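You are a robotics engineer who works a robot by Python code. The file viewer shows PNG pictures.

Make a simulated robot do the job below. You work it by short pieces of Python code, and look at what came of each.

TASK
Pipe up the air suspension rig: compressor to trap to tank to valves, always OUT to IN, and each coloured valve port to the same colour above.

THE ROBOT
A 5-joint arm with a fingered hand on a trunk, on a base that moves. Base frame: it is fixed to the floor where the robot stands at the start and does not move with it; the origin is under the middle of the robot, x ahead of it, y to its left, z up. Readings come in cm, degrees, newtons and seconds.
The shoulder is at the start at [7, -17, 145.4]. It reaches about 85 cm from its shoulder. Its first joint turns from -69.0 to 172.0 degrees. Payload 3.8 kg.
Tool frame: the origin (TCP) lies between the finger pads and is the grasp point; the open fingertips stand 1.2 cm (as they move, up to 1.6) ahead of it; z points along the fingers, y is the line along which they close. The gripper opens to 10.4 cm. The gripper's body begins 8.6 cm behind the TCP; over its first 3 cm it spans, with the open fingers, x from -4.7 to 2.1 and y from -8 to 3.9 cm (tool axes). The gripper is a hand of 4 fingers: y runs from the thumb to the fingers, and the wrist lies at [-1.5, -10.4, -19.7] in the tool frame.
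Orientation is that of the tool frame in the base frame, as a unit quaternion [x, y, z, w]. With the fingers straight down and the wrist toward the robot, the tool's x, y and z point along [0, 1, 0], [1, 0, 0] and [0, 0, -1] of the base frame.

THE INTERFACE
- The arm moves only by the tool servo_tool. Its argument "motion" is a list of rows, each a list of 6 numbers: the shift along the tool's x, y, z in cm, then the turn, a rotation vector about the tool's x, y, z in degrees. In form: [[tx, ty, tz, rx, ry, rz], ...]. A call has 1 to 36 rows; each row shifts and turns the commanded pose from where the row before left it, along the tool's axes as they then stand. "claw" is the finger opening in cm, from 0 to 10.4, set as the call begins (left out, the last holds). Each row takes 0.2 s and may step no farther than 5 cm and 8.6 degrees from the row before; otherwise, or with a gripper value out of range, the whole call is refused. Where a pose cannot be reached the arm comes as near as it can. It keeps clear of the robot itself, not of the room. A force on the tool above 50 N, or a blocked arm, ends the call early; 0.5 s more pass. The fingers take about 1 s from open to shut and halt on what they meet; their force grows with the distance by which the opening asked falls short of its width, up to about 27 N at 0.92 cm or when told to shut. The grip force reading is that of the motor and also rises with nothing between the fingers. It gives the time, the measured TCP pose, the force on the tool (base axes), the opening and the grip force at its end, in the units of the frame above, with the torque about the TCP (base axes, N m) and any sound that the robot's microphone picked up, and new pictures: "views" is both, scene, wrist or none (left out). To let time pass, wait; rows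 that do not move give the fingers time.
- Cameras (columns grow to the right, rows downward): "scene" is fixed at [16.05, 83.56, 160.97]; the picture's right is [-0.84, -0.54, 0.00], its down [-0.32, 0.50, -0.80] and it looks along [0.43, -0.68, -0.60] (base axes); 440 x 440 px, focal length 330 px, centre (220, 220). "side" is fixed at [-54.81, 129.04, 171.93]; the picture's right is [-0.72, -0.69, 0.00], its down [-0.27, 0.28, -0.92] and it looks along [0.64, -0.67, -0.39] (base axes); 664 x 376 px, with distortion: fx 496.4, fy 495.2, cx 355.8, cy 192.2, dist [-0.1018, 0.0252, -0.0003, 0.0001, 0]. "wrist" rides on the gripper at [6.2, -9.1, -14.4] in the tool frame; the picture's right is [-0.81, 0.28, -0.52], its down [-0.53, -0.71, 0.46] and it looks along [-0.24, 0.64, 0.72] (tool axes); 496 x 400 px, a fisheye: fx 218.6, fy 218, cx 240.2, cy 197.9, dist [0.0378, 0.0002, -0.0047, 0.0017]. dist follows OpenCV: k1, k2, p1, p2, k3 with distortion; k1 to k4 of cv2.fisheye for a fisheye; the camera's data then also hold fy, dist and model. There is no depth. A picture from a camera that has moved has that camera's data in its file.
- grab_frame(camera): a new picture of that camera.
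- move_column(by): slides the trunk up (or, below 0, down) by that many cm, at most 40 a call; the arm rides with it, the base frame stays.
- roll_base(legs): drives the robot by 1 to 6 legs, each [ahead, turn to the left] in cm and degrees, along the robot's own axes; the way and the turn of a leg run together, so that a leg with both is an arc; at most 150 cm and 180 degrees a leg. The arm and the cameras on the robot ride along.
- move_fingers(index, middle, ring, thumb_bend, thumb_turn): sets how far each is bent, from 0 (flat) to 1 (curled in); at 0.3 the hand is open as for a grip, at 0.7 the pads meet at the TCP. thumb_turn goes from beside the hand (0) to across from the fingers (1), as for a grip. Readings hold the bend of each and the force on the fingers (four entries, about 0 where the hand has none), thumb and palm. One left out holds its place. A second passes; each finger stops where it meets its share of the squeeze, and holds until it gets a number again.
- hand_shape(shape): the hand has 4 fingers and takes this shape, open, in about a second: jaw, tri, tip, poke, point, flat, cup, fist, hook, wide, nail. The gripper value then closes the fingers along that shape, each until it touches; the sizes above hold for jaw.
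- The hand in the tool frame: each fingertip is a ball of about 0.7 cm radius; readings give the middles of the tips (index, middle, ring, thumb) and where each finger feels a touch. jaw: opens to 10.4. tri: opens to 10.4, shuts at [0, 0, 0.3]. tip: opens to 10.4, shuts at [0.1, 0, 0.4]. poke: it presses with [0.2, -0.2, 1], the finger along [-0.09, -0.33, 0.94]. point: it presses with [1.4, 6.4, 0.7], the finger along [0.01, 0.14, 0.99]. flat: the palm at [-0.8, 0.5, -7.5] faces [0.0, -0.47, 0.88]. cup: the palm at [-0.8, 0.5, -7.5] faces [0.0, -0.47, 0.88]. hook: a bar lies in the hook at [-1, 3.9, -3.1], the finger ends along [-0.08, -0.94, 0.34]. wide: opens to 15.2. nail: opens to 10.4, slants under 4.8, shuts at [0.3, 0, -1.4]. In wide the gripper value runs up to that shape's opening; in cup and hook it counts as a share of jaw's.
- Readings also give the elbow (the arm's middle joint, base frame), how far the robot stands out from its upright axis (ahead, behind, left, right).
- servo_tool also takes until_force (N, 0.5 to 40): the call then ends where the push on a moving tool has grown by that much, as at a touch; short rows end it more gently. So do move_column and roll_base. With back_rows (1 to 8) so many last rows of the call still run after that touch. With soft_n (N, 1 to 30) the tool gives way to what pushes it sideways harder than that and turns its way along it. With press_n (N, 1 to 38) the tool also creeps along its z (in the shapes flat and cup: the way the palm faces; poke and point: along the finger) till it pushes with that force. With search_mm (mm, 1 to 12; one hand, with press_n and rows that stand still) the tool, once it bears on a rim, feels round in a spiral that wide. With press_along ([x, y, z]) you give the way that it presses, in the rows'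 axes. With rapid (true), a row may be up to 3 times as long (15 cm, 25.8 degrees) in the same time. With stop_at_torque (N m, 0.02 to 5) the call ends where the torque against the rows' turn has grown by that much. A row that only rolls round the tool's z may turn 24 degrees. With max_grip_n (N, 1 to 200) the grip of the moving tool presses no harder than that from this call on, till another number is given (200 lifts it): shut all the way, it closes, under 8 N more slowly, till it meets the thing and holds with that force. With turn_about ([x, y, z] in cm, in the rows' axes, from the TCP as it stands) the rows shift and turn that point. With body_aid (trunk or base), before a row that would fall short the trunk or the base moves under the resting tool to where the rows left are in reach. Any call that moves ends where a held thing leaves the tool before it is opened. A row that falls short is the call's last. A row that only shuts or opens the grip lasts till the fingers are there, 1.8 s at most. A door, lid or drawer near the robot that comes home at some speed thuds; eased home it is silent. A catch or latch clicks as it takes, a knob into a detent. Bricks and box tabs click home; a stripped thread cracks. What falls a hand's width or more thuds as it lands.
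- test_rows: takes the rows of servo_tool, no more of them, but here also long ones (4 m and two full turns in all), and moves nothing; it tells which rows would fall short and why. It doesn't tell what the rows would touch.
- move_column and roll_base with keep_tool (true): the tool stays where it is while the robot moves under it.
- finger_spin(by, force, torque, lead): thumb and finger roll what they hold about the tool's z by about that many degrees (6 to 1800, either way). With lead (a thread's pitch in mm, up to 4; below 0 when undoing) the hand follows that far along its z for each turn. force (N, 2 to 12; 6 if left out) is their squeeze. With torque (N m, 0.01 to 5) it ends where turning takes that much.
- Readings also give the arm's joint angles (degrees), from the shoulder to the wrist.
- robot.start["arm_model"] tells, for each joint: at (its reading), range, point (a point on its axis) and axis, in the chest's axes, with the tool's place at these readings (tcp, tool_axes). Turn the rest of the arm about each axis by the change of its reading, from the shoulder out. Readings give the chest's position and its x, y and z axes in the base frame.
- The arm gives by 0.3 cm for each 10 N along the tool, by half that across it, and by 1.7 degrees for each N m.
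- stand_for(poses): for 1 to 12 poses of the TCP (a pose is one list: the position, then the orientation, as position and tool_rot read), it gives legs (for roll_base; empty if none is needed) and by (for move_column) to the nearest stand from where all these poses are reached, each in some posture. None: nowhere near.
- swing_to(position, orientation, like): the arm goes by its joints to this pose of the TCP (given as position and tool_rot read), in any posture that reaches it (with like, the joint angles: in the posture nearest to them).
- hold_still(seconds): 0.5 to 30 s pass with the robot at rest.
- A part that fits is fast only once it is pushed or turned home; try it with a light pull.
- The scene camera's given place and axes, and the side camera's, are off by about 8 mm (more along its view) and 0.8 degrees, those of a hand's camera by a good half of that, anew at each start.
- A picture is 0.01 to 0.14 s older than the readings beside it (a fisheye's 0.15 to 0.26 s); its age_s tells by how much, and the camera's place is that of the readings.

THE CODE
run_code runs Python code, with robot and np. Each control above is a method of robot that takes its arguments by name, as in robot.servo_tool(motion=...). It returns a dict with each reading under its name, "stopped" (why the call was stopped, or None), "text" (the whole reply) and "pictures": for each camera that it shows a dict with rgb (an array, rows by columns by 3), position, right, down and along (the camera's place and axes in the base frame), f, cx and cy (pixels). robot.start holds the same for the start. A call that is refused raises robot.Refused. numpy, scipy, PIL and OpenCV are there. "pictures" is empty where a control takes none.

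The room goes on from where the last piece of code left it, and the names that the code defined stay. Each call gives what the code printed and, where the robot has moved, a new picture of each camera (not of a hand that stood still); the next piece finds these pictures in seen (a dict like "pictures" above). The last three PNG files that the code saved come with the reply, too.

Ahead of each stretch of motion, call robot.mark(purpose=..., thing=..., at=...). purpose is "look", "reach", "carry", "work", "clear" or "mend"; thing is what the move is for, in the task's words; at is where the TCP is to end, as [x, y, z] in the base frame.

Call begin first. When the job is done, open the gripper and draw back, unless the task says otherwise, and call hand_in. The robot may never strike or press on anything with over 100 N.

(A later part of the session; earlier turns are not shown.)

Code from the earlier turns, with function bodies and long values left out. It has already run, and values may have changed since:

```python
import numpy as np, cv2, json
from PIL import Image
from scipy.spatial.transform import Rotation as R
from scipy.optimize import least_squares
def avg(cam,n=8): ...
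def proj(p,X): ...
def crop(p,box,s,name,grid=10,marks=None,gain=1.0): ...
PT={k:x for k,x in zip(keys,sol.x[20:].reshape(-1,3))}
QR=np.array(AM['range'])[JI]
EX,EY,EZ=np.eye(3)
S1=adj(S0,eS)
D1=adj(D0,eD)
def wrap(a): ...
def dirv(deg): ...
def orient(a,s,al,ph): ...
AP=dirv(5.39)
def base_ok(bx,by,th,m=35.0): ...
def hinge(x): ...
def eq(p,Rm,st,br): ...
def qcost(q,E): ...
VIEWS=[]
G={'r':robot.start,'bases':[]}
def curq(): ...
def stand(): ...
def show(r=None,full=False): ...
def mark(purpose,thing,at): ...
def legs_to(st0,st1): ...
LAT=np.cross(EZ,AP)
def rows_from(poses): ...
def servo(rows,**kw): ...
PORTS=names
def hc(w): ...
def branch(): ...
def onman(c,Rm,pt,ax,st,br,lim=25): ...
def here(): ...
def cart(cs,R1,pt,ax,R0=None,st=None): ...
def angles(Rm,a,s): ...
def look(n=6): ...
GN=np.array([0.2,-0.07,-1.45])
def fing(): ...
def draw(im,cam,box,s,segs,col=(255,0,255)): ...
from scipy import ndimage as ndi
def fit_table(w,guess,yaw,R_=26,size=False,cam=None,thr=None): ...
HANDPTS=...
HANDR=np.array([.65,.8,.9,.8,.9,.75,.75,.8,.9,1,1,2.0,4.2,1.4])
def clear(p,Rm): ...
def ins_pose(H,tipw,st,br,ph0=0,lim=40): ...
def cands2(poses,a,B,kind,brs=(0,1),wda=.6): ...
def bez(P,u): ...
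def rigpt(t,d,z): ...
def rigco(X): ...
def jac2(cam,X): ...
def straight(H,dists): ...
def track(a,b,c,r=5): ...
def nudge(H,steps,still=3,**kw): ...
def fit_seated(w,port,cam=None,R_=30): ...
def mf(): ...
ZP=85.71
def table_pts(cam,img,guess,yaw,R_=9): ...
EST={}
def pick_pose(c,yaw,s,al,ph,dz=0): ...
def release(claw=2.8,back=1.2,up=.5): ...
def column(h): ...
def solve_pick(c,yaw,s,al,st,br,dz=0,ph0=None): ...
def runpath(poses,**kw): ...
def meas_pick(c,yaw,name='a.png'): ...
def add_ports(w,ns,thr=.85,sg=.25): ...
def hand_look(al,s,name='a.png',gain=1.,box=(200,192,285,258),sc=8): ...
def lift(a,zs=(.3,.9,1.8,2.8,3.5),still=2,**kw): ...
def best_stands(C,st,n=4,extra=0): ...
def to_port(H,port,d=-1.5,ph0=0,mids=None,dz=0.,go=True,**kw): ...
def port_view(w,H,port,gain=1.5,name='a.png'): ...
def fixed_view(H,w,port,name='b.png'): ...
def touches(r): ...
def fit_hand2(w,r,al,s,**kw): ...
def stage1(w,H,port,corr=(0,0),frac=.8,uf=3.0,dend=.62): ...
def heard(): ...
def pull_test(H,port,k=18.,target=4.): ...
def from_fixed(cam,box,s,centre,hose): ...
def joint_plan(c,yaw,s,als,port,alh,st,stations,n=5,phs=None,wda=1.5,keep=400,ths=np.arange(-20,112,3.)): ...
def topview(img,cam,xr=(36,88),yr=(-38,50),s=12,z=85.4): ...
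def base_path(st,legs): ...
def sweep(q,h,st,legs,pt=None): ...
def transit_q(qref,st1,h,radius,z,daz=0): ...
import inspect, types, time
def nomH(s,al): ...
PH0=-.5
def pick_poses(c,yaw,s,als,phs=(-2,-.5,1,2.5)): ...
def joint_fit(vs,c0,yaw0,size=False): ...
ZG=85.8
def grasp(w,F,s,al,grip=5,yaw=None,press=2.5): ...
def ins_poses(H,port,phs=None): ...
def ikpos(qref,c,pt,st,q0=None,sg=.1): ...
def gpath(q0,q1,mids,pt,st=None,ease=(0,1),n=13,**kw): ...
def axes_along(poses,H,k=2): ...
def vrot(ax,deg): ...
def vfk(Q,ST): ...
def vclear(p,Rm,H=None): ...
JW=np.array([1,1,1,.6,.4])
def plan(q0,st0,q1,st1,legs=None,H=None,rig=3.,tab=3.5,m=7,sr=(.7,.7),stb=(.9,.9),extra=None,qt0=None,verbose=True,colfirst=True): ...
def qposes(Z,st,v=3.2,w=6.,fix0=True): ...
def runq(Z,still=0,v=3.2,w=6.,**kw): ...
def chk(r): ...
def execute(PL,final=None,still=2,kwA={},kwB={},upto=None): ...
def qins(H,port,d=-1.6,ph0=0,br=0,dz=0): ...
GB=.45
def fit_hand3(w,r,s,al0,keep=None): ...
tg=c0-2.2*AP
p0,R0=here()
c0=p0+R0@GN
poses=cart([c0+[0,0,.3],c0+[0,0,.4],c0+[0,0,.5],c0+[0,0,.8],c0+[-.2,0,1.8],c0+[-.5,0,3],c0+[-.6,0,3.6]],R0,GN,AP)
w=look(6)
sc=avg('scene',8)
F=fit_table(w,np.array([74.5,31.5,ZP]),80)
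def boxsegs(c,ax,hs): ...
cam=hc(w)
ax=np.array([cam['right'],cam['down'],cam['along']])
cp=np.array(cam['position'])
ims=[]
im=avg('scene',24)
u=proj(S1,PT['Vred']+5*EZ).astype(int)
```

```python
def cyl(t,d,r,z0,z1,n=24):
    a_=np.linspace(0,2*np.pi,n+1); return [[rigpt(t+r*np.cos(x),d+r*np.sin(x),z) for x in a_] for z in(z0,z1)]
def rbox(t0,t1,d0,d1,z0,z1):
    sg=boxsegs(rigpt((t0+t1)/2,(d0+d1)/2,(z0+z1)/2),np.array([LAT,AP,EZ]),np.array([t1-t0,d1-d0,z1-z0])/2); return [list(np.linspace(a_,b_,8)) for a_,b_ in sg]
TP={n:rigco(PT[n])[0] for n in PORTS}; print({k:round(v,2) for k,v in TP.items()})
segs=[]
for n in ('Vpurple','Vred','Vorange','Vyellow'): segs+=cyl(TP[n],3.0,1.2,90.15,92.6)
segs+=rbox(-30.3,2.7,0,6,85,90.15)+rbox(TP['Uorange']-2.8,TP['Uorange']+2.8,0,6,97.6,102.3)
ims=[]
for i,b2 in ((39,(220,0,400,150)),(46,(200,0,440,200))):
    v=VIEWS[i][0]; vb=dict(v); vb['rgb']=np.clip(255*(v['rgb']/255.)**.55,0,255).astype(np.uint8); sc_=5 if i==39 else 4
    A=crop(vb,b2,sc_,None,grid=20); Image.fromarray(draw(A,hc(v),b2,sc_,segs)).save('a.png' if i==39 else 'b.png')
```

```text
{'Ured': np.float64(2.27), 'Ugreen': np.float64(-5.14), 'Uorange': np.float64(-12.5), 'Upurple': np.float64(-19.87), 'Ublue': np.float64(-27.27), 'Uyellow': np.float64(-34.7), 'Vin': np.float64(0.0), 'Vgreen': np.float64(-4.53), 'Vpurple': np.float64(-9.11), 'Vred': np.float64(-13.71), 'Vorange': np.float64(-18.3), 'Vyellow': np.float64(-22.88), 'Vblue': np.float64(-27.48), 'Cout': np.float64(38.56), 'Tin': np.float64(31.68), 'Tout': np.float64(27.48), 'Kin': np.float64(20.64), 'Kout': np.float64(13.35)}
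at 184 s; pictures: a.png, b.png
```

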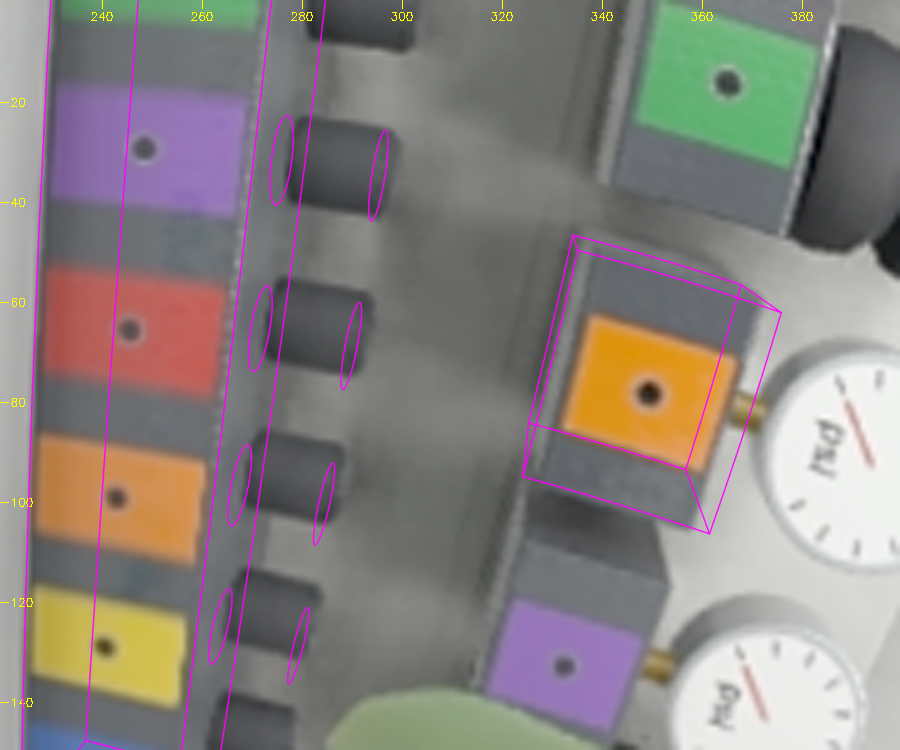

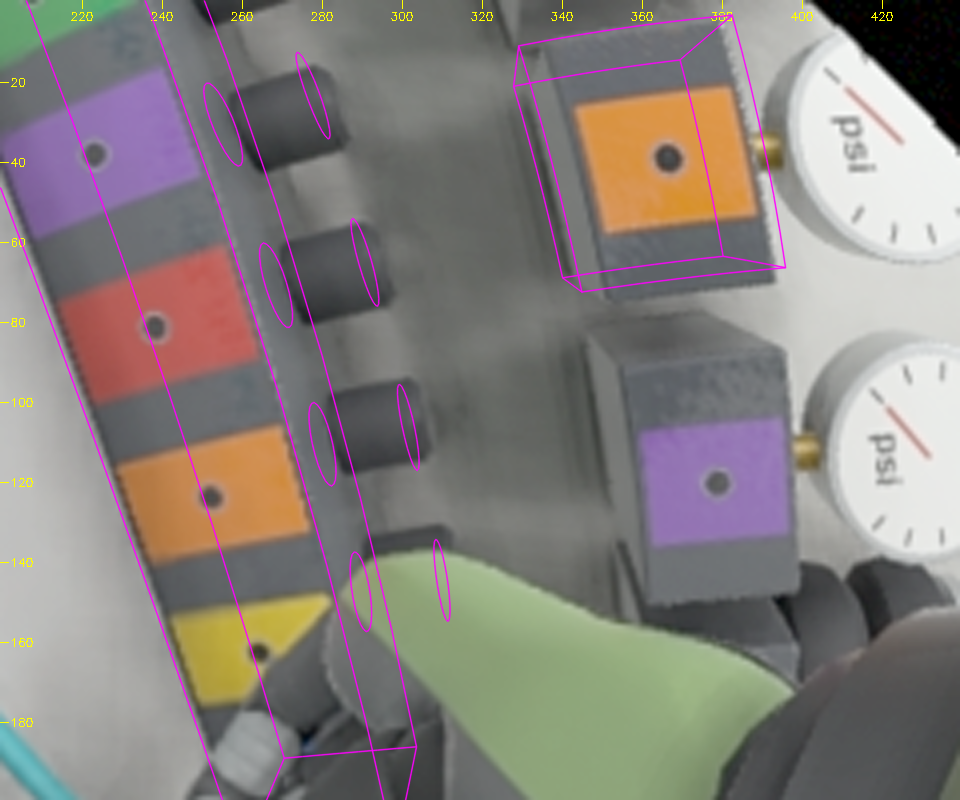

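```python
sc=avg('scene',24); Image.fromarray(topview(sc,S1,xr=(44,72),yr=(-24,30),s=20,z=85.5)).save('a.png')
sd_=avg('side',24); Image.fromarray(topview(sd_,D1,xr=(44,72),yr=(-24,30),s=20,z=85.5)).save('b.png')
def blobs(img,cam,xr=(34,82),yr=(-42,52),s=10):
    ys=np.arange(yr[1],yr[0],-1/s); xs=np.arange(xr[1],xr[0],-1/s); Y,X=np.meshgrid(ys,xs)
    uv=proj(cam,np.c_[X.ravel(),Y.ravel(),np.full(X.size,ZP+.1)]).astype(np.float32)
    im=cv2.remap(img['rgb'],uv[:,0].reshape(X.shape),uv[:,1].reshape(X.shape),cv2.INTER_CUBIC).astype(float)
    b=(im[...,0]-im[...,2])/(im[...,0]+im[...,2]+20); m=(b>.3)&(im[...,0]>im[...,1]); L,n=ndi.label(m); out=[]
    for i in range(1,n+1):
        k=L==i; ar=k.sum()/s/s
        if 1.2<ar<12: wt=b[k]-.25; out.append((round(np.average(X[k],weights=wt),2),round(np.average(Y[k],weights=wt),2),round(ar,1)))
    return out
print(blobs(sc,S1))
```

```text
[(np.float64(79.58), np.float64(42.93), np.float64(7.3)), (np.float64(78.78), np.float64(46.56), np.float64(1.4)), (np.float64(74.08), np.float64(32.29), np.float64(4.2)), (np.float64(63.06), np.float64(-15.46), np.float64(2.9)), (np.float64(58.82), np.float64(-10.39), np.float64(2.7)), (np.float64(58.39), np.float64(0.45), np.float64(2.8)), (np.float64(57.77), np.float64(36.56), np.float64(4.0)), (np.float64(57.87), np.float64(-31.4), np.float64(3.1)), (np.float64(57.19), np.float64(21.68), np.float64(3.2)), (np.float64(53.76), np.float64(42.5), np.float64(3.8)), (np.float64(53.05), np.float64(-18.6), np.float64(2.5)), (np.float64(52.31), np.float64(21.4), np.float64(3.5)), (np.float64(47.1), np.float64(-30.25), np.float64(3.4)), (np.float64(46.93), np.float64(34.52), np.float64(3.8)), (np.float64(46.58), np.float64(-11.25), np.float64(3.2)), (np.float64(43.28), np.float64(-19.15), np.float64(3.0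)), (np.float64(41.91), np.float64(41.9), np.float64(3.7)), (np.float64(38.61), np.float64(33.96), np.float64(3.7)), (np.float64(34.81), np.float64(-21.15), np.float64(9.6))]
at 184 s; pictures: a.png, b.png
```

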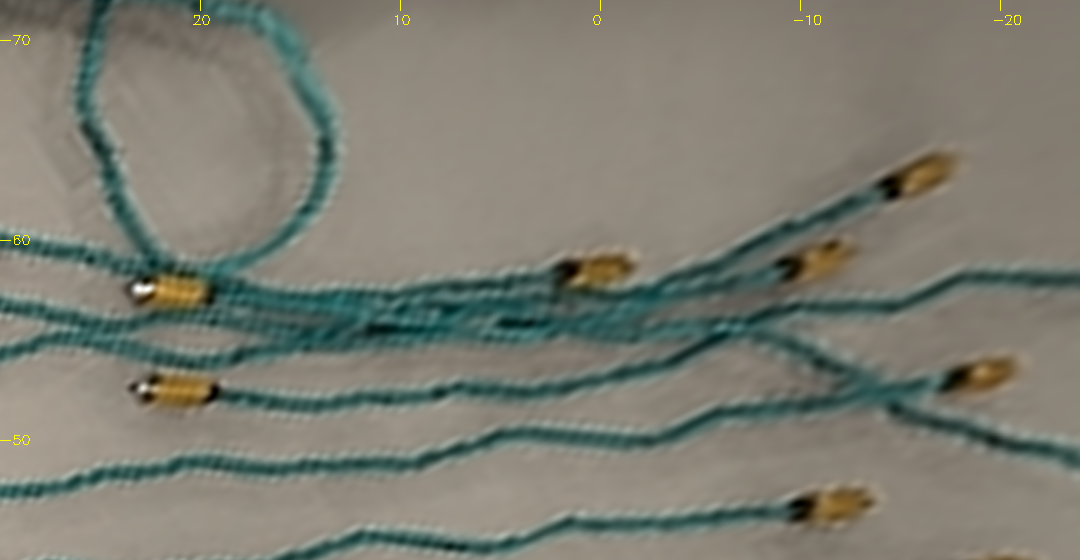

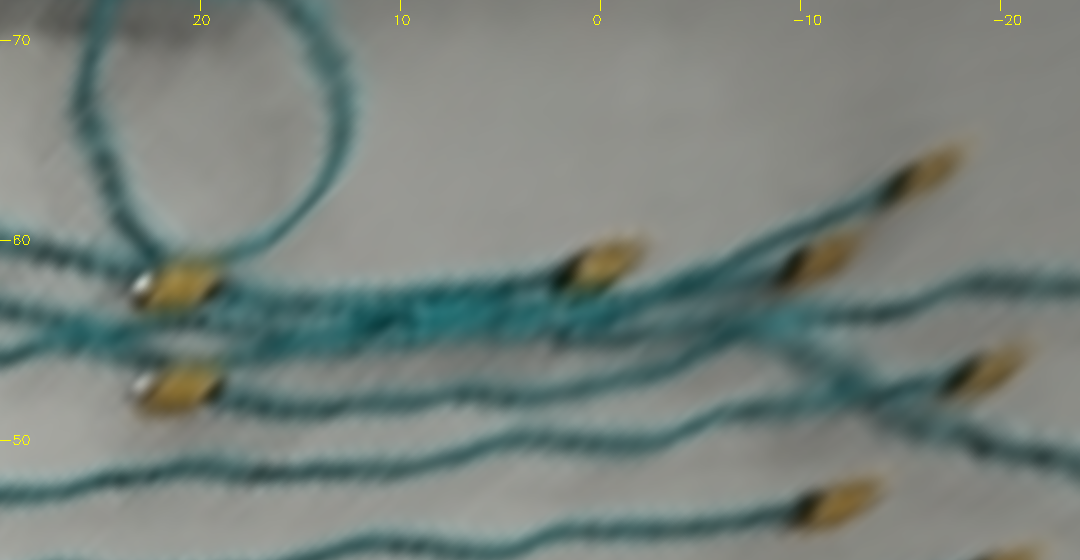

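```python
EST['2R']=(np.array([58.55,0.1,ZP]),-84.); EST['3R']=(np.array([63.25,-15.85,ZP]),-66.); EST['4R']=(np.array([59.0,-10.8,ZP]),-76.); EST['5L']=(np.array([57.35,21.5,ZP]),90.); EST['3L']=(np.array([57.95,36.4,ZP]),85.)
def pick_poses(c,yaw,s,als,phs=(-2,-.5,1)):
    return [(*pick_pose(c,yaw,s,al,s*ph),al,s*ph,((ph-PH0)/2.5)**2+((al-8)/20)**2) for al in als for ph in phs]
def mcost(A,B):
    A=A[:,None]; B=B[None]; dx,dy=B[...,0]-A[...,0],B[...,1]-A[...,1]; d=np.hypot(dx,dy); az=np.degrees(np.arctan2(dy,dx))
    tn=np.minimum(*[np.abs(wrap(z-A[...,2]))+np.abs(wrap(B[...,2]-z)) for z in(az,az+180)]); dt=np.abs(B[...,2]-A[...,2]); dh=np.abs(B[...,3]-A[...,3])
    base=np.where(d>.6,1.2+d/14+tn/35+.8*(tn>dt+3),np.where(dt>1.6,.7+dt/35,0))
    return base+np.where(dh>1.2,.45+dh/14,dh*.1)+2.5*(A[...,6]!=B[...,6])+np.linalg.norm((A[...,8:13]-B[...,8:13])*JW,axis=-1)/70
def now_row(): return np.r_[stand(),0,0,branch(),0,curq(),0][None]
def seq(Cs,start=None,keep=900,verbose=True):
    prev=now_row() if start is None else start; acc=np.zeros(1); back=[]
    for C in Cs:
        C=C[C[:,7]<max(3.,C[:,7].min()+2)] if len(C) else C
        if not len(C): print('no candidates'); return None
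        best=np.full(len(C),np.inf); arg=np.zeros(len(C),int)
        for i in range(0,len(C),1500):
            M=acc[:,None]+mcost(prev,C[i:i+1500]); arg[i:i+1500]=M.argmin(0); best[i:i+1500]=M.min(0)
        best+=C[:,7]; k=np.argsort(best)[:keep]; back.append((C[k],arg[k])); prev,acc=C[k],best[k]
    j=0; out=[]
    for C,arg in back[::-1]: out.append(C[j]); j=arg[j]
    out=np.array(out[::-1])
    if verbose: print('total %.1f'%acc[0]); print(np.round(out,1))
    return out
def grid(xs=np.arange(-2,30,3.),ys=np.arange(-8,50,4.),ths=np.arange(-20,112,4.)):
    st=stand(); B=np.array([(x,y,t) for x in xs for y in ys for t in ths]); B=B[base_ok(*B.T)]
    own=np.array([(st[0],st[1],t) for t in np.r_[ths,st[2]]]); return np.vstack([own[base_ok(*own.T,m=33)|(own[:,2]==st[2])],B])
GH=np.r_[np.arange(100,148.1,2.)]; print(GH[[0,-1]])
B=grid(); ALS=(-10,0,10,20,28)
t0=time.time()
Cs=[cands2(pick_poses(c_,y_,-1,ALS),dirv(y_),B,'pick',brs=(0,)) for c_,y_ in ((np.array([63,0.5,ZP]),-74),EST['3R'],(np.array([62,-12,ZP]),-72))]
print([len(c_) for c_ in Cs],time.time()-t0); o=seq(Cs); print(time.time()-t0)
```

```text
[100. 148.]
[5979, 4798, 5044] 2.9343361854553223
total 5.0
[[ 12.1  16.4  44.  138.9   0.   -1.    0.    0.6 -46.3  56.5 100.9 -30.3  78.2  -0.5]
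 [ 12.1  16.4  32.  138.2  10.    0.5   0.    0.3 -46.8  63.8  87.8 -12.1  63.5   0.2]
 [ 12.1  16.4  32.  138.   10.    0.5   0.    0.1 -44.8  60.1  96.6 -25.6  64.2  -0.2]]
5.87934684753418
at 184 s; pictures: none, as the robot has not moved
```

```python
def pick_sol(c,yaw,s,st,br=0,dz=0,al0=8,sal=14,verbose=True):
    """tilt, roll and a small yaw slack that put the pick on the arm's surface"""
    def pose(x):
        a=dirv(yaw+x[2]); Rm=orient(a,s,x[0],s*x[1]); g=np.r_[c[:2],ZG+dz]-GB*dirv(yaw); return g-Rm@GN,Rm
    def f(x):
        e,q,E=eq(*pose(x),st,br); e=30 if not np.isfinite(e) else e
        return [e*5,(x[0]-al0)/sal,(x[1]-PH0)/1.2,x[2]/2.,hinge(x[0]-30)/2,hinge(-22-x[0])/2]
    s_=min((least_squares(f,[a0,PH0,0],x_scale=[10,1,2]) for a0 in(al0,al0+15,al0-15)),key=lambda z:z.cost); x=s_.x; p,Rm=pose(x)
    try: p,Rm,_=onman(p+Rm@GN,Rm,GN,dirv(yaw+x[2]),st,br)
    except ValueError: return None
    q=eq(p,Rm,st,br)[1]
    if verbose: print('al %.1f s*ph %.1f dyaw %.1f cost %.1f'%(*x,s_.cost),np.round(q))
    return dict(p=p,R=Rm,q=q,al=x[0],ph=x[1],yaw=yaw+x[2],cost=s_.cost+float(qcost(q,np.array([0,0,200.]))))
def softq(cs,yaws,a,q0,st,sy=8,sp=10,sr=14,tab=None):
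    """joint path: pinch point through cs, plug axis (tool a) roughly along yaws"""
    cs=np.array(cs,float); n=len(cs); tab=np.minimum(cs[:,2]-ZG-.15,1.0) if tab is None else tab
    def f(x):
        Q=x.reshape(n,5); p,Rm=vfk(Q,st); ax=Rm@a; cr,ct=vclear(p,Rm); Z=np.vstack([q0,Q])
        return np.concatenate([((p+Rm@GN-cs)/.12).ravel(),wrap(np.degrees(np.arctan2(ax[:,1],ax[:,0]))-yaws)/sy,np.degrees(np.arcsin(ax[:,2]))/sp,np.degrees(np.arcsin(Rm[:,2,1]))/sr,(hinge(tab[:,None]-ct)*6).ravel(),(hinge(1.5-cr)*4).ravel(),(hinge(8-np.minimum(Q-QR[:,0],QR[:,1]-Q))**2/4).ravel(),(np.diff(Z,axis=0)*JW).ravel()/14,(np.diff(Z,2,axis=0)*JW).ravel()/4])
    s_=least_squares(f,np.tile(q0,n),x_scale=10,max_nfev=80); Q=s_.x.reshape(n,5); p,Rm=vfk(Q,st); ax=Rm@a; cr,ct=vclear(p,Rm)
    G['sq']=np.c_[p+Rm@GN,np.degrees(np.arctan2(ax[:,1],ax[:,0])),np.degrees(np.arcsin(ax[:,2])),np.degrees(np.arcsin(Rm[:,2,1])),cr.min(1),ct.min(1),Q]
    return np.vstack([q0,Q]),s_.cost
def arcpts(c0,y0,c1,y1,n=8,zl=1.6,zend=.35,k=.35):
    c0,c1=np.array(c0,float),np.array(c1,float); L=np.linalg.norm((c1-c0)[:2]); us=np.linspace(0,1,n+1)[1:]
    P=[c0,c0+k*L*dirv(y0[1]),c1-k*L*dirv(y1[1]),c1]; cs=np.array([bez(P,.5*u+.5*u*u*(3-2*u)) for u in us]); cs[:,2]=ZG+zend*us+zl*np.sin(np.pi*us)**.6
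    return cs,y0[0]+(y1[0]-y0[0])*us
for th in (34,38,42):
  for h in (137,139.8):
    s2=np.r_[stand()[:2],th,h]; print(th,h)
    for (c_,y_),(c1,y1) in zip(((np.array([63,0.5,ZP]),-74),EST['3R'],(np.array([62,-12,ZP]),-72)),(((71.5,6,0),10),((76,-15,0),10),((70,-24,0),5))):
        o=pick_sol(c_,y_,-1,s2)
        if o is None: continue
        Z,cost=softq(*arcpts(o['p']+o['R']@GN,(y_,0),c1,(y1,0)),nomH(-1,4)['a'],o['q'],s2); print('     drag %.1f'%cost,np.round(G['sq'][-1]).astype(int))
```

```text
34 137
al 14.3 s*ph -0.6 dyaw -0.1 cost 0.1 [-28.  41. 108. -53.  42.]
     drag 51.5 [ 71   6  86  -5  40 -23   9   0  -9  29  96 -51 -42]
al -5.5 s*ph -0.3 dyaw 0.2 cost 0.5 [-52.  69.  79.  10.  80.]
     drag 44.6 [ 76 -15  86   0  51 -15   7   0 -25  53  70   1 -20]
al -13.2 s*ph -0.1 dyaw 0.5 cost 1.2 [-51.  67.  84.   7.  87.]
     drag 23.2 [ 70 -24  86  -3  39 -16  13   0 -41  63  64  15  -2]
34 139.8
al 12.5 s*ph -0.5 dyaw -0.0 cost 0.1 [-26.  38. 102. -47.  40.]
     drag 48.7 [ 71   6  86  -6  38 -23   9   0  -7  27  90 -48 -43]
al 9.1 s*ph -0.5 dyaw -0.0 cost 0.0 [-46.  61.  84.  -9.  62.]
     drag 53.9 [ 76 -15  86  -2  51 -17   7   0 -19  48  65  -2 -26]
al 7.0 s*ph -0.5 dyaw 0.0 cost 0.0 [-45.  58.  92. -19.  65.]
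     drag 32.6 [ 70 -24  86  -4  43 -17  13   0 -33  56  60  13 -11]
38 137
al 11.9 s*ph -0.6 dyaw -0.0 cost 0.0 [-35.  48. 108. -49.  55.]
     drag 43.0 [ 71   6  86   1  47 -15  10   0 -21  38  96 -30 -33]
al -15.4 s*ph -0.3 dyaw 0.4 cost 1.4 [-52.  66.  67.  27.  86.]
     drag 32.9 [ 76 -15  86   1  46 -15   7   0 -32  58  67   7 -11]
al -23.5 s*ph 0.3 dyaw 2.3 cost 3.8 [-51.  64.  72.  26.  92.]
     drag 18.6 [ 70 -24  86  -3  34 -16  13   0 -47  66  61  20   6]
38 139.8
al 10.2 s*ph -0.5 dyaw -0.0 cost 0.0 [-32.  43. 102. -44.  51.]
     drag 43.9 [ 71   6  86  -1  43 -18  10   0 -16  33  91 -34 -36]
al -3.5 s*ph -0.3 dyaw 0.2 cost 0.3 [-50.  62.  73.  10.  75.]
     drag 40.8 [ 76 -15  86   0  48 -16   7   0 -25  52  62   5 -18]
al -11.6 s*ph -0.1 dyaw 0.5 cost 1.1 [-50.  61.  78.   9.  83.]
     drag 24.0 [ 70 -24  86  -3  39 -18  13   0 -39  58  57  16  -5]
42 137
al 4.3 s*ph 0.2 dyaw 0.0 cost 0.2 [-45.  58. 106. -39.  75.]
     drag 30.2 [ 71   6  86  -3  45  -5  10   0 -30  48  91  -9 -15]
al -21.6 s*ph -0.4 dyaw 0.5 cost 2.3 [-51.  62.  58.  39.  89.]
     drag 24.9 [ 76 -15  86   1  40 -15   7   0 -38  62  64  13  -1]
al -27.0 s*ph 1.1 dyaw 5.8 cost 11.3 [-52.  62.  64.  36.  93.]
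     drag 16.5 [ 70 -24  86  -2  29 -17  13   0 -51  67  57  25  11]
42 139.8
al 4.5 s*ph -0.4 dyaw 0.0 cost 0.0 [-40.  50. 101. -36.  66.]
     drag 34.3 [ 71   6  86   0  45 -11  10   0 -25  41  89 -17 -25]
al -12.0 s*ph -0.3 dyaw 0.4 cost 1.0 [-50.  60.  63.  26.  81.]
     drag 31.4 [ 76 -15  86   1  44 -16   7   0 -31  55  60  10 -11]
al -22.2 s*ph -0.1 dyaw 1.0 cost 2.5 [-49.  58.  65.  27.  89.]
     drag 20.2 [ 70 -24  86  -3  35 -18  13   0 -43  59  54  21   2]
at 184 s; pictures: none, as the robot has not moved
```

```python
def goto_pick(k,s,s2,dz=1.5,legs=None,claw=2.8,thing=None,go=True,al0=8,purpose='reach',**kw):
    st=stand(); c_,y_=EST[k]; s2=np.array(s2,float)
    if abs(s2[3]-st[3])<.3: s2[3]=st[3]
    if legs is None: legs=None if (np.hypot(*(s2[:2]-st[:2]))<.5 and abs(s2[2]-st[2])<.8) else legs_to(st,s2)
    if not legs: s2[:3]=st[:3]
    def fin(stn):
        o=pick_sol(c_,y_,s,stn,al0=al0); return softq([o['p']+o['R']@GN+[0,0,dz]],np.array([o['yaw']]),np.array([s,0,0.]),o['q'],stn)[0][-1] if 0 else hover(o,dz,stn)
    PL=plan(curq(),st,fin(s2),s2,legs,**kw)
    if go:
        mark(purpose,thing or 'hose end '+k,np.r_[c_[:2],ZG+dz-1.4]); execute(PL,fin,kwA=dict(claw=claw),kwB=dict(claw=claw))
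    return PL
def hover(o,dz,st,br=0):
    """joint angles dz above a pick pose, keeping its orientation as far as the arm can"""
    c_=o['p']+o['R']@GN+[0,0,dz]
    def f(q):
        p,Rm=vfk(q,st); return np.r_[(p[0]+Rm[0]@GN-c_)/.02,np.degrees(R.from_matrix(o['R'].T@Rm[0]).as_rotvec())*[1,.5,1]]
    return least_squares(f,o['q'],x_scale=10).x
s2=np.r_[stand()[:2],42,stand()[3]]
PL=goto_pick('2R',-1,s2,dz=1.8,thing='free end of the compressor hose',go=False)
```

```text
al -1.4 s*ph 3.7 dyaw 0.9 cost 6.5 [-46.  51. 106. -39.  79.]
cost 12 legs [[0, -39.111750179934546]] qt [-54.  71. 103. -29.  68.]
[[  72   32   90    6    4  -25  -66  -57   77   91  -14   55]
 [  70   33   90    8    4  -29  -69  -56   75   95  -19   59]
 [  67   33   89   10    4  -33  -72  -55   73   99  -24   64]
 [  65   34   90   12    4  -38  -75  -54   71  103  -29   68]
 [  66   30   90   11    4  -42  -75  -54   71  103  -29   68]
 [  67   22   90   10    4  -51  -75  -54   71  103  -29   68]
 [  67   12   90   10    4  -61  -75  -54   71  103  -29   68]
 [  66    4   90   11    4  -69  -75  -54   71  103  -29   68]
 [  64   -3   90   14    4  -77  -75  -54   71  103  -29   68]
 [  63   -2   90   15    4  -81  -77  -53   69  105  -31   71]
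 [  62   -1   90   16    4  -91  -81  -52   66  108  -35   75]
 [  60    0   89   18    3 -118  -85  -51   62  111  -39   80]]
at 184 s; pictures: none, as the robot has not moved
```

```python
PL=goto_pick('2R',-1,s2,dz=1.8,thing='free end of the compressor hose',verbose=False)
w,F=meas_pick(*EST['2R'])
def wtop(w,c,hw=9,s=40,z=85.45,name='b.png'):
    im=topview(w,hc(w),xr=(c[0]-hw*.75,c[0]+hw*.75),yr=(c[1]-hw,c[1]+hw),s=s,z=z)
    for x in range(int(c[0]-hw*.75)+1,int(c[0]+hw*.75)+1): v=int((c[0]+hw*.75-x)*s); cv2.line(im,(0,v),(6,v),(255,255,0))
    for y in range(int(c[1]-hw)+1,int(c[1]+hw)+1): u=int((c[1]+hw-y)*s); cv2.line(im,(u,0),(u,6),(255,255,0))
    if name: Image.fromarray(im).save(name)
    return im
wtop(w,F['c']+[-1,2,0],hw=12,s=36)
```

```text
al -1.4 s*ph 3.7 dyaw 0.9 cost 6.5 [-46.  51. 106. -39.  79.]
rows 6 clear [5.48 3.67] every row is in reach
al -1.3 s*ph 3.6 dyaw 0.9 cost 6.1 [-46.  51. 106. -39.  79.]
rows 10 clear [14.25  1.85] every row is in reach
t 191.0 stop None p [58.63  0.5  86.1 ] F [-1.3, 0.0, -0.3] T [0.03, 0.01, -0.01] w 2.79 gf 0.1 q [-49.2  55.6 109.3 -40.6  85.1] st [ 11.87  16.3   42.16 139.82] fkerr [ 0.13  0.19 -0.01] [ 0.09  0.07 -0.  ]
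   > mean force: [-0.09, 0.04, -0.09]
   > joints allow a turn about the tool's z of: [20.0, -20.0]
ff [0.0, 0.1, 0.0, 0.0, 0.0, 0.0] tips [[0.22, 2.16, -1.33], [-0.92, -0.44, -4.72], [-2.41, -0.7, -5.55], [0.1, -2.21, -1.55]] bend [0.71, 0.93, 0.95, 0.5, 1.0]
plug [58.37  0.19 85.71] moved [-0.18  0.09  0.  ] yaw -84.0 inl 0.53
at 191 s; pictures: scene, wrist, side, a.png, b.png
```

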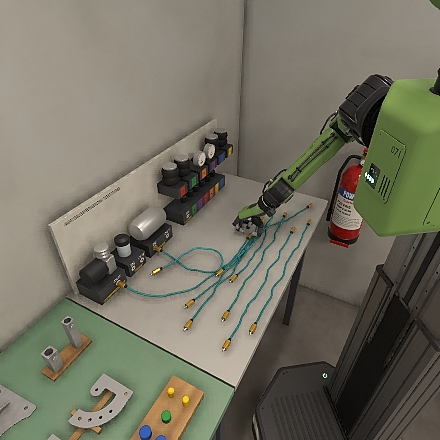

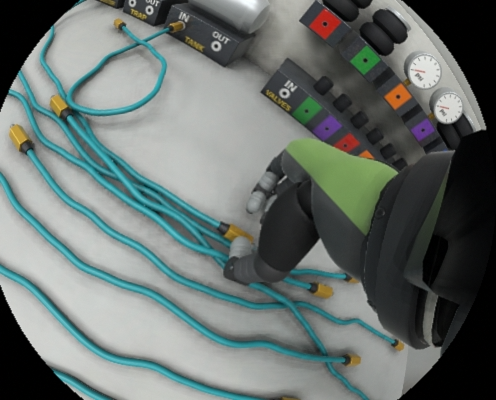

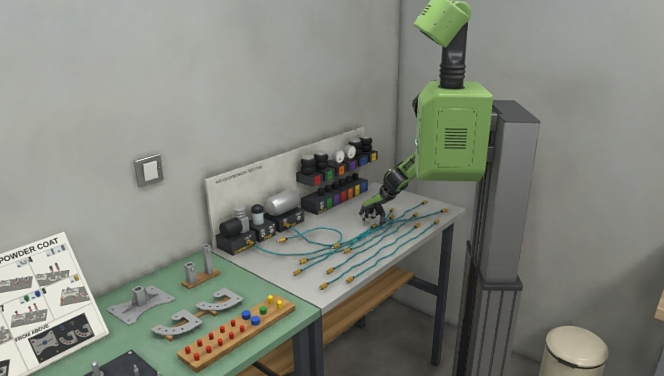

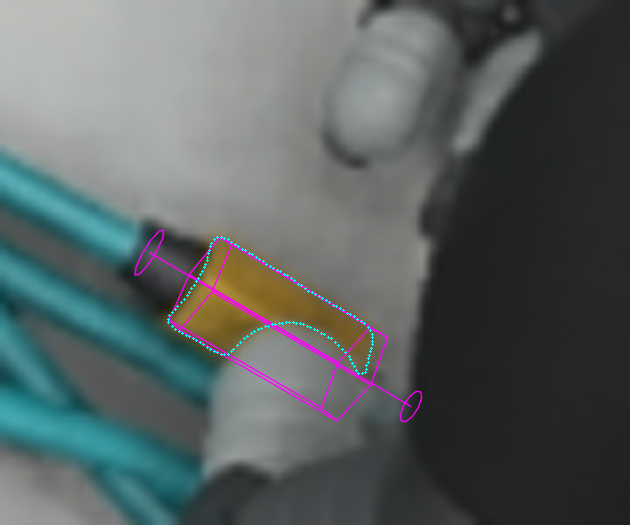

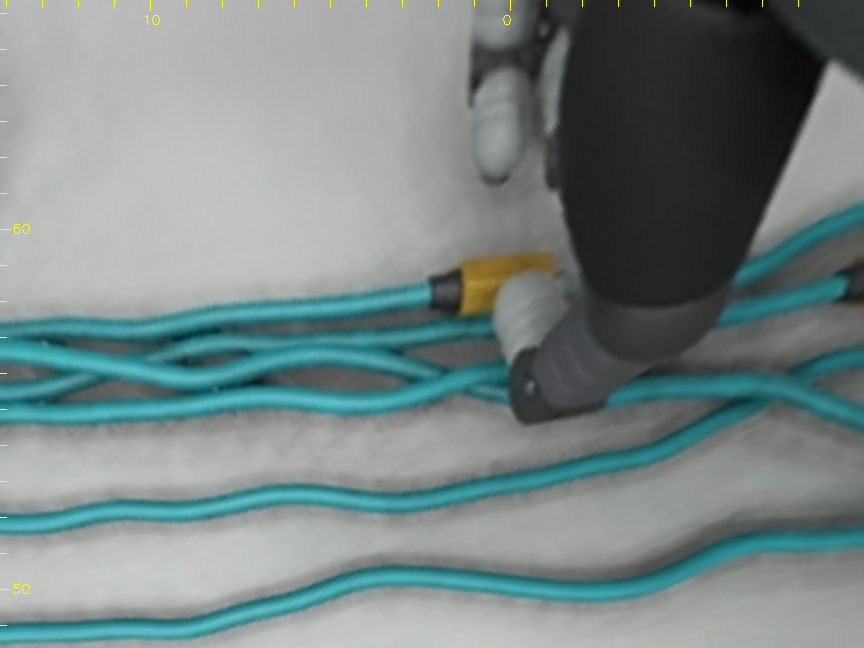

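```python
st=stand(); p0,R0=here(); c0=p0+R0@GN; print(c0)
cs=np.array([c0+d*dirv(9)+[0,0,z-c0[2]] for d,z in((.5,87.3),(1.1,86.8),(1.8,86.5),(2.8,86.4),(3.9,86.3),(4.9,86.25),(5.5,86.2))])
Z,cost=softq(cs,np.linspace(-83,-72,7),np.array([-1.,0,0]),curq(),st,sy=3,sp=12,sr=5); print(np.round(G['sq'],1))
mark('work','slide the compressor hose end clear of the other hoses',cs[-1]-[0,0,1.4])
runq(Z,still=2,v=1.0,w=4); show(); fing()
w,F=meas_pick(np.array([63.2,1.0,ZP]),-72); wtop(w,F['c']+[-1,2,0],hw=12,s=36)
```

```text
[58.58  0.57 87.56]
[[ 59.1   0.7  87.3 -82.6  -1.1  -3.4  18.3   1.5 -47.8  54.6 108.1 -39.9  83.1]
 [ 59.7   0.7  86.8 -81.2  -0.7  -2.6  17.7   1.  -46.3  53.2 106.4 -38.5  79.9]
 [ 60.4   0.9  86.5 -79.3   0.1  -1.8  17.1   0.7 -44.8  52.3 104.9 -37.3  76.7]
 [ 61.3   1.   86.4 -77.5   1.2  -0.8  16.2   0.5 -43.2  51.8 103.5 -36.5  73.5]
 [ 62.4   1.2  86.3 -75.8   2.6   0.3  15.2   0.3 -41.4  51.1 102.1 -36.   70.1]
 [ 63.4   1.3  86.3 -74.    4.4   1.1  14.3   0.3 -39.6  50.5 100.9 -36.   66.5]
 [ 64.    1.4  86.2 -72.2   6.4   1.4  13.8   0.2 -38.3  50.  100.3 -36.3  63. ]]
rows 11 clear [13.8   0.19] every row is in reach
t 193.3 stop None p [64.31  1.24 84.98] F [-0.1, 0.4, -0.4] T [-0.02, 0.0, -0.03] w 2.87 gf 0.0 q [-38.6  50.2 100.5 -36.3  63.3] st [ 11.87  16.3   42.17 139.82] fkerr [0.16 0.16 0.1 ] [ 0.13 -0.01 -0.05]
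   > mean force: [-0.48, 0.35, 0.75]
   > joints allow a turn about the tool's z of: [0.0, 0.0]
ff [0.1, 0.0, 0.0, 0.0, 0.1, 0.1] tips [[0.22, 2.16, -1.33], [-0.92, -0.44, -4.72], [-2.41, -0.7, -5.55], [0.1, -2.21, -1.55]] bend [0.71, 0.93, 0.95, 0.5, 1.0]
plug [63.44  1.27 85.71] moved [0.24 0.27 0.  ] yaw -62.9 inl 0.51
at 193 s; pictures: scene, wrist, side, a.png, b.png
```

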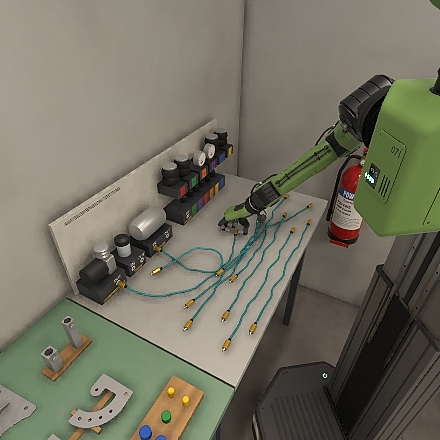

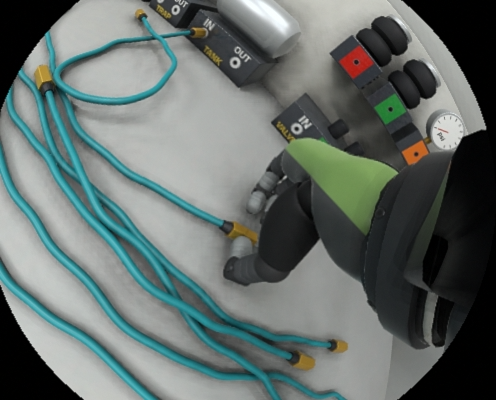

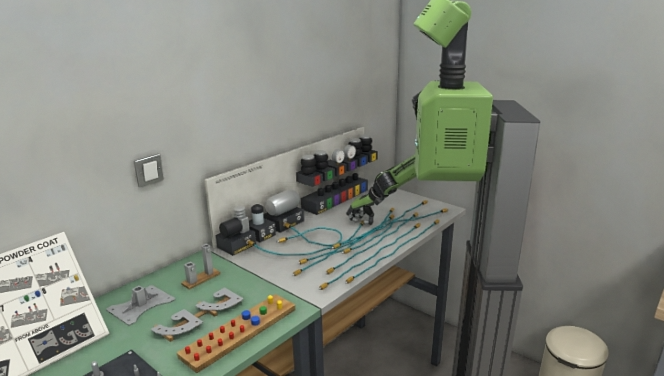

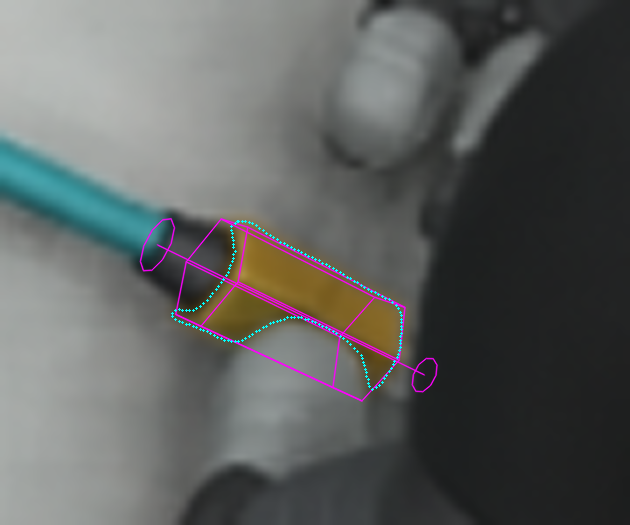

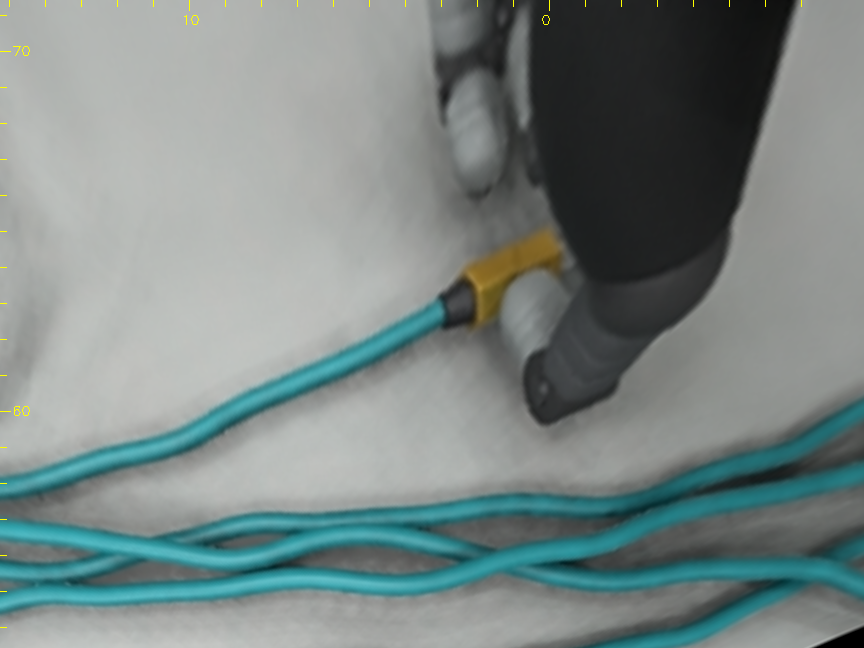

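```python
def softq(cs,yaws,a,q0,st,sy=8,sp=10,sr=14,tab=None,pt=None,roll=0.,pitch=0.,H=None,rig=1.5):
    """joint path: tool point pt through cs, plug axis (tool a) roughly along yaws; roll>0 lifts the index side"""
    pt=GN if pt is None else pt; cs=np.array(cs,float); n=len(cs); tab=np.minimum(cs[:,2]-ZG-.15,1.0) if tab is None else np.broadcast_to(tab,n)
    def f(x):
        Q=x.reshape(n,5); p,Rm=vfk(Q,st); ax=Rm@a; cr,ct=vclear(p,Rm,H); Z=np.vstack([q0,Q])
        return np.concatenate([((p+Rm@pt-cs)/.06).ravel(),wrap(np.degrees(np.arctan2(ax[:,1],ax[:,0]))-yaws)/sy,(np.degrees(np.arcsin(ax[:,2]))-pitch)/sp,(np.degrees(np.arcsin(Rm[:,2,1]))-roll)/sr,(hinge(tab[:,None]-ct)*12).ravel(),(hinge(rig-cr)*4).ravel(),(hinge(8-np.minimum(Q-QR[:,0],QR[:,1]-Q))**2/4).ravel(),(np.diff(Z,axis=0)*JW).ravel()/14,(np.diff(Z,2,axis=0)*JW).ravel()/4])
    s_=least_squares(f,np.tile(q0,n),x_scale=10,max_nfev=80); Q=s_.x.reshape(n,5); p,Rm=vfk(Q,st); ax=Rm@a; cr,ct=vclear(p,Rm,H)
    G['sq']=np.c_[p+Rm@pt,np.degrees(np.arctan2(ax[:,1],ax[:,0])),np.degrees(np.arcsin(ax[:,2])),np.degrees(np.arcsin(Rm[:,2,1])),cr.min(1),ct.min(1),Q]
    return np.vstack([q0,Q]),s_.cost
def rake_arc(b0,yaw0,turn,n=7,L=14.):
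    """places of the pushing tip: it stays beside the plug while the hose end swings left about a point L behind it"""
    piv=np.array(b0)-L*dirv(yaw0); return np.array([piv+L*dirv(yaw0+turn*u) for u in np.linspace(0,1,n+1)[1:]])
TB=np.array([.15,-2.2,-1.55]); IB=np.array([.2,2.1,-1.38])
p0,R0=here(); b0=p0+R0@TB; print(b0, (b0-F['c'])@dirv(F['yaw']))
cs=rake_arc(b0,F['yaw'],44,7,13.5); cs[:,2]=86.1
cs=np.vstack([cs,cs[-1]+[-.2,-.4,1.2],cs[-1]+[-.3,-.3,3.2]])
Z,cost=softq(cs,np.r_[np.linspace(-68,-40,7),-40,-40],np.array([-1.,0,0]),curq(),st,sy=5,sp=14,sr=3,pt=TB,tab=.15); print(np.round(G['sq'],1))
mark('work','swing the compressor hose end toward the rig',cs[-1])
runq(Z,still=2,v=1.4,w=4); show()
w=look(); wtop(w,np.array([68,6,0]),hw=14,s=32)
F=fit_table(w,cs[6]+1.3*dirv(70),-20); print(F['c'],F['yaw'],F['inl'])
```

```text
[62.    0.77 86.4 ] -0.2136825354779214
[[ 63.3   1.5  86.1 -68.2  13.1   0.8  12.7   0.1 -33.4  46.5  99.7 -41.4  50.9]
 [ 64.5   2.4  86.1 -63.8  18.1  -0.4  11.7   0.1 -29.2  43.8  98.8 -44.4  40.6]
 [ 65.6   3.4  86.1 -59.5  21.3  -1.1  10.9   0.1 -25.9  41.7  97.5 -45.1  32.5]
 [ 66.5   4.5  86.1 -55.   23.6  -1.4  10.2   0.1 -23.4  40.   96.4 -44.4  25.4]
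 [ 67.4   5.7  86.1 -50.4  25.8  -1.4   9.5   0.1 -21.2  38.4  95.3 -43.1  18.5]
 [ 68.1   7.1  86.1 -45.8  27.9  -1.4   9.4   0.1 -19.3  36.7  94.4 -41.5  12. ]
 [ 68.6   8.4  86.1 -43.   29.   -0.4   8.9   0.1 -17.9  35.3  93.6 -39.4   7.8]
 [ 68.4   8.   87.3 -41.8  29.9  -0.5   9.4   1.3 -19.8  37.2  96.5 -40.2   8.6]
 [ 68.3   8.1  89.3 -41.3  30.5   0.3   9.8   3.2 -21.8  40.  100.8 -41.8  10.8]]
rows 17 clear [9.12 0.02] every row is in reach
t 196.8 stop None p [70.51  9.48 88.06] F [-0.7, 0.2, -0.4] T [0.0, -0.01, -0.01] w 2.87 gf 0.0 q [-21.6  39.8 100.9 -42.3  10.5] st [ 11.87  16.3   42.17 139.82] fkerr [ 0.06  0.24 -0.  ] [-0.05 -0.05  0.12]
   > mean force: [-0.22, -0.06, 0.36]
   > joints allow a turn about the tool's z of: [0.0, 0.0]
[72.    7.76 85.71] -188.51976156280637 0.7222222222222222
at 197 s; pictures: scene, wrist, side, b.png
```

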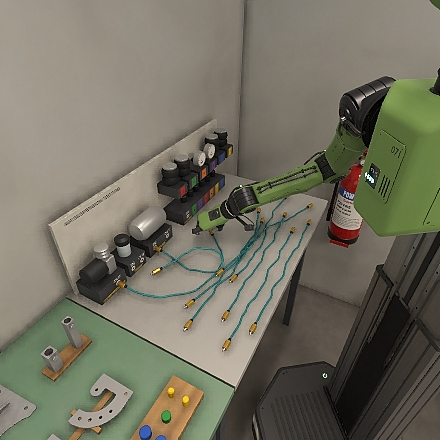

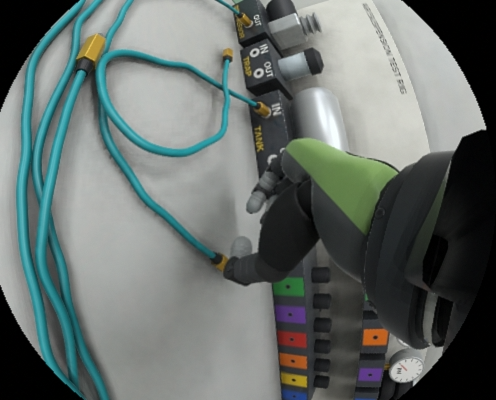

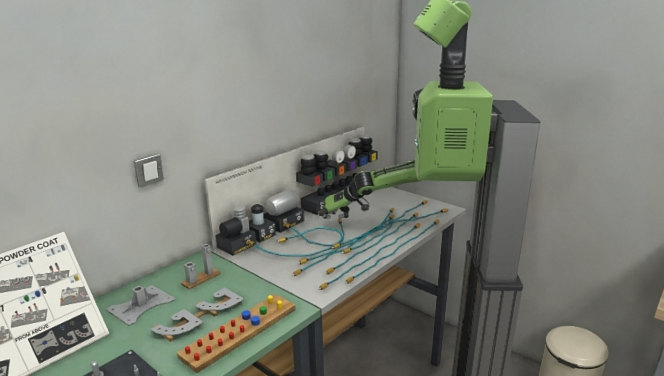

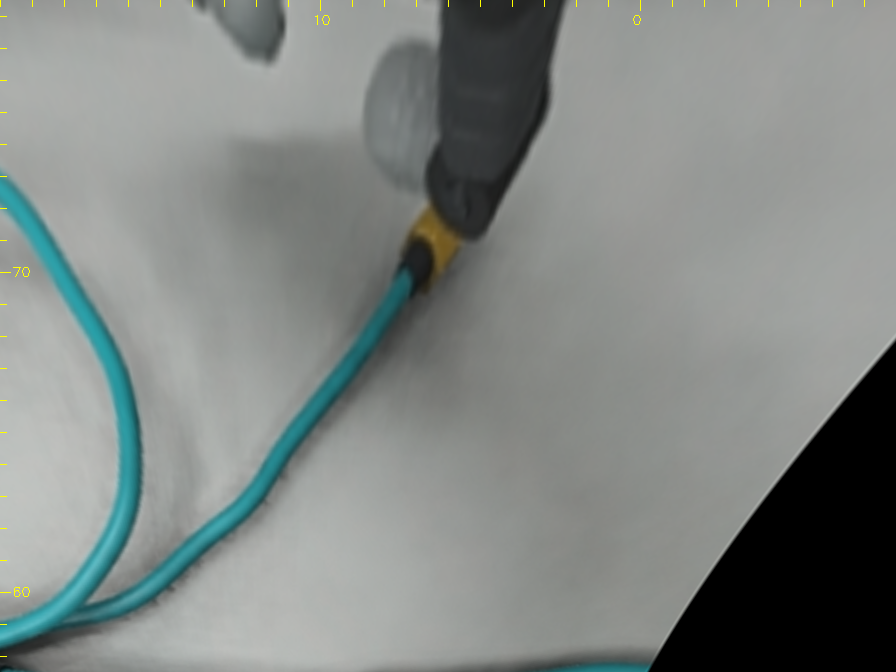

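```python
EST['2R']=(np.array([70.7,6.6,ZP]),-27.)
HANDPTS[11]=[6.4,-9.7,-15.1]; HANDR[11]=1.6
H1=nomH(1,3); B=grid()
Cs=[cands2(pick_poses(*EST['1R'],1,ALS),dirv(75),B,'pick',brs=(0,)),cands2(ins_poses(H1,'Tout'),AP,B,'ins',brs=(0,),wda=2.2),cands2(pick_poses(*EST['2R'],1,ALS),dirv(-27),B,'pick',brs=(0,)),cands2(ins_poses(H1,'Tin'),AP,B,'ins',brs=(0,),wda=2.2)]
print([len(c_) for c_ in Cs],[round(c_[:,7].min(),1) for c_ in Cs]); o=seq(Cs)
for al_ in (0,15,28): print(clear(*pick_pose(*EST['1R'],1,al_,0)))
```

```text
[6884, 638, 497, 474] [np.float64(0.0), np.float64(0.1), np.float64(0.2), np.float64(0.2)]
total 10.6
[[ 16.   20.   68.  138.8   0.   -0.5   0.    0.2 -15.4  39.   93.1 -76.7  94.1  -0.6]
 [ 16.   20.   56.  145.4   3.   12.    0.    0.3  24.6  23.2  46.5 -87.2 129.5  -0.5]
 [ 16.   20.   44.  146.6  10.   -0.5   0.    0.3   8.1  25.3  56.1 -95.6 153.6   0.1]
 [ 16.   20.   60.  142.5   3.   10.    0.    0.2  25.5  24.3  50.5 -94.7 132.   -0.4]]
(0.7452195261595197, -0.15000000000000568)
(1.029124776248238, -0.1482962913144661)
(1.2677636317482097, -0.1441473796429591)
at 197 s; pictures: none, as the robot has not moved
```

```python
st=stand(); d_=5.6; s2=np.array([*(st[:2]+d_*dirv(st[2]+13)[:2]),st[2]+26,st[3]]); print(s2)
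Bo=np.array([(s2[0],s2[1],t) for t in np.arange(30,80,2.)]); Bo=Bo[base_ok(*Bo.T)]
Cs2=[cands2(pick_poses(*EST['1R'],1,ALS),dirv(75),Bo,'pick',brs=(0,)),cands2(ins_poses(H1,'Tout'),AP,Bo,'ins',brs=(0,),wda=2.2),cands2(pick_poses(*EST['2R'],1,ALS),dirv(-27),Bo,'pick',brs=(0,)),cands2(ins_poses(H1,'Tin'),AP,Bo,'ins',brs=(0,),wda=2.2)]
o=seq(Cs2)
PL=goto_pick('1R',1,s2,legs=[[5.65,26.]],thing='free end of the tank IN hose',go=False,al0=12)
```

```text
[ 15.06  20.9   68.17 139.82]
total 10.0
[[  15.1   20.9   60.   137.1   10.     1.     0.     0.4  -12.3   36.5   95.8  -69.1   91.1   -0.6]
 [  15.1   20.9   60.   143.5    3.     6.     0.     0.2   22.6   27.4   49.   -93.1  130.5   -0.6]
 [  15.1   20.9   42.   143.8   10.    -0.5    0.     0.8    8.2   26.4   62.  -100.7  151.2    0.1]
 [  15.1   20.9   56.   143.1    3.    14.     0.     0.3   28.1   22.3   47.2  -89.9  129.2   -0.4]]
al 9.6 s*ph -0.4 dyaw 0.0 cost 0.0 [-22.  42.  92. -64. 105.]
cost 11 legs [[5.65, 26.0]] qt [-23.  46. 103. -60.  58.]
[[ 70   9  89   9   3 -45 -62 -22  41 101 -45  17]
 [ 70   8  90   9   4 -54 -67 -22  43 102 -50  31]
 [ 70   6  90   9   4 -63 -72 -23  44 102 -55  44]
 [ 70   4  90   8   4 -69 -76 -23  46 103 -60  58]
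 [ 70   7  90   8   4 -67 -76 -23  46 103 -60  58]
 [ 72  14  90   6   4 -61 -76 -23  46 103 -60  58]
 [ 73  21  90   4   4 -55 -76 -23  46 103 -60  58]
 [ 73  28  90   4   4 -49 -76 -23  46 103 -60  58]
 [ 72  36  90   5   4 -43 -76 -23  46 103 -60  58]
 [ 73  35  90   4   4 -45 -79 -24  46 102 -62  65]
 [ 73  34  90   3   4 -37 -83 -24  47 102 -65  79]
 [ 74  32  89   2   3  23 -86 -24  46  99 -67  93]]
at 197 s; pictures: none, as the robot has not moved
```

```python
s2=np.array([*(st[:2]+d_*dirv(st[2]+9)[:2]),st[2]+18,st[3]]); print(s2,base_ok(*s2[:3]))
for h in (137,139.8,142,143.5,145):
    s3=np.r_[s2[:3],h]; print(h,end=' '); o=pick_sol(*EST['1R'],1,s3,al0=12)
    o=ins_pose(H1,PT['Tout']+.4*AP,s3,0,8); print('    ins',None if o is None else (round(o[2],1),np.round(eq(o[0],o[1],s3,0)[1]),np.round(clear(o[0],o[1]),1)))
```

```text
[ 15.38  20.66  60.17 139.82] True
137 al 12.4 s*ph 0.9 dyaw 1.0 cost 0.8 [-14.  37.  97. -66.  93.]
    ins (2.7, array([  20.,   30.,   64., -109.,  130.]), array([1.3, 2.3]))
139.8 al 13.4 s*ph 2.3 dyaw 2.1 cost 3.3 [-13.  35.  91. -60.  92.]
    ins (3.9, array([  21.,   29.,   59., -103.,  130.]), array([1.2, 2.3]))
142 al 14.5 s*ph 3.2 dyaw 3.0 cost 6.0 [-12.  33.  86. -54.  90.]
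    ins (5.1, array([ 21.,  28.,  54., -97., 131.]), array([1.2, 2.3]))
143.5 al 15.5 s*ph 3.8 dyaw 3.7 cost 8.1 [-12.  32.  82. -50.  90.]
    ins (5.9, array([ 22.,  27.,  50., -94., 131.]), array([1.2, 2.3]))
145 al 16.7 s*ph 4.2 dyaw 4.4 cost 10.3 [-11.  31.  78. -46.  89.]
    ins (6.9, array([ 23.,  27.,  45., -89., 131.]), array([1.2, 2.2]))
at 197 s; pictures: none, as the robot has not moved
```

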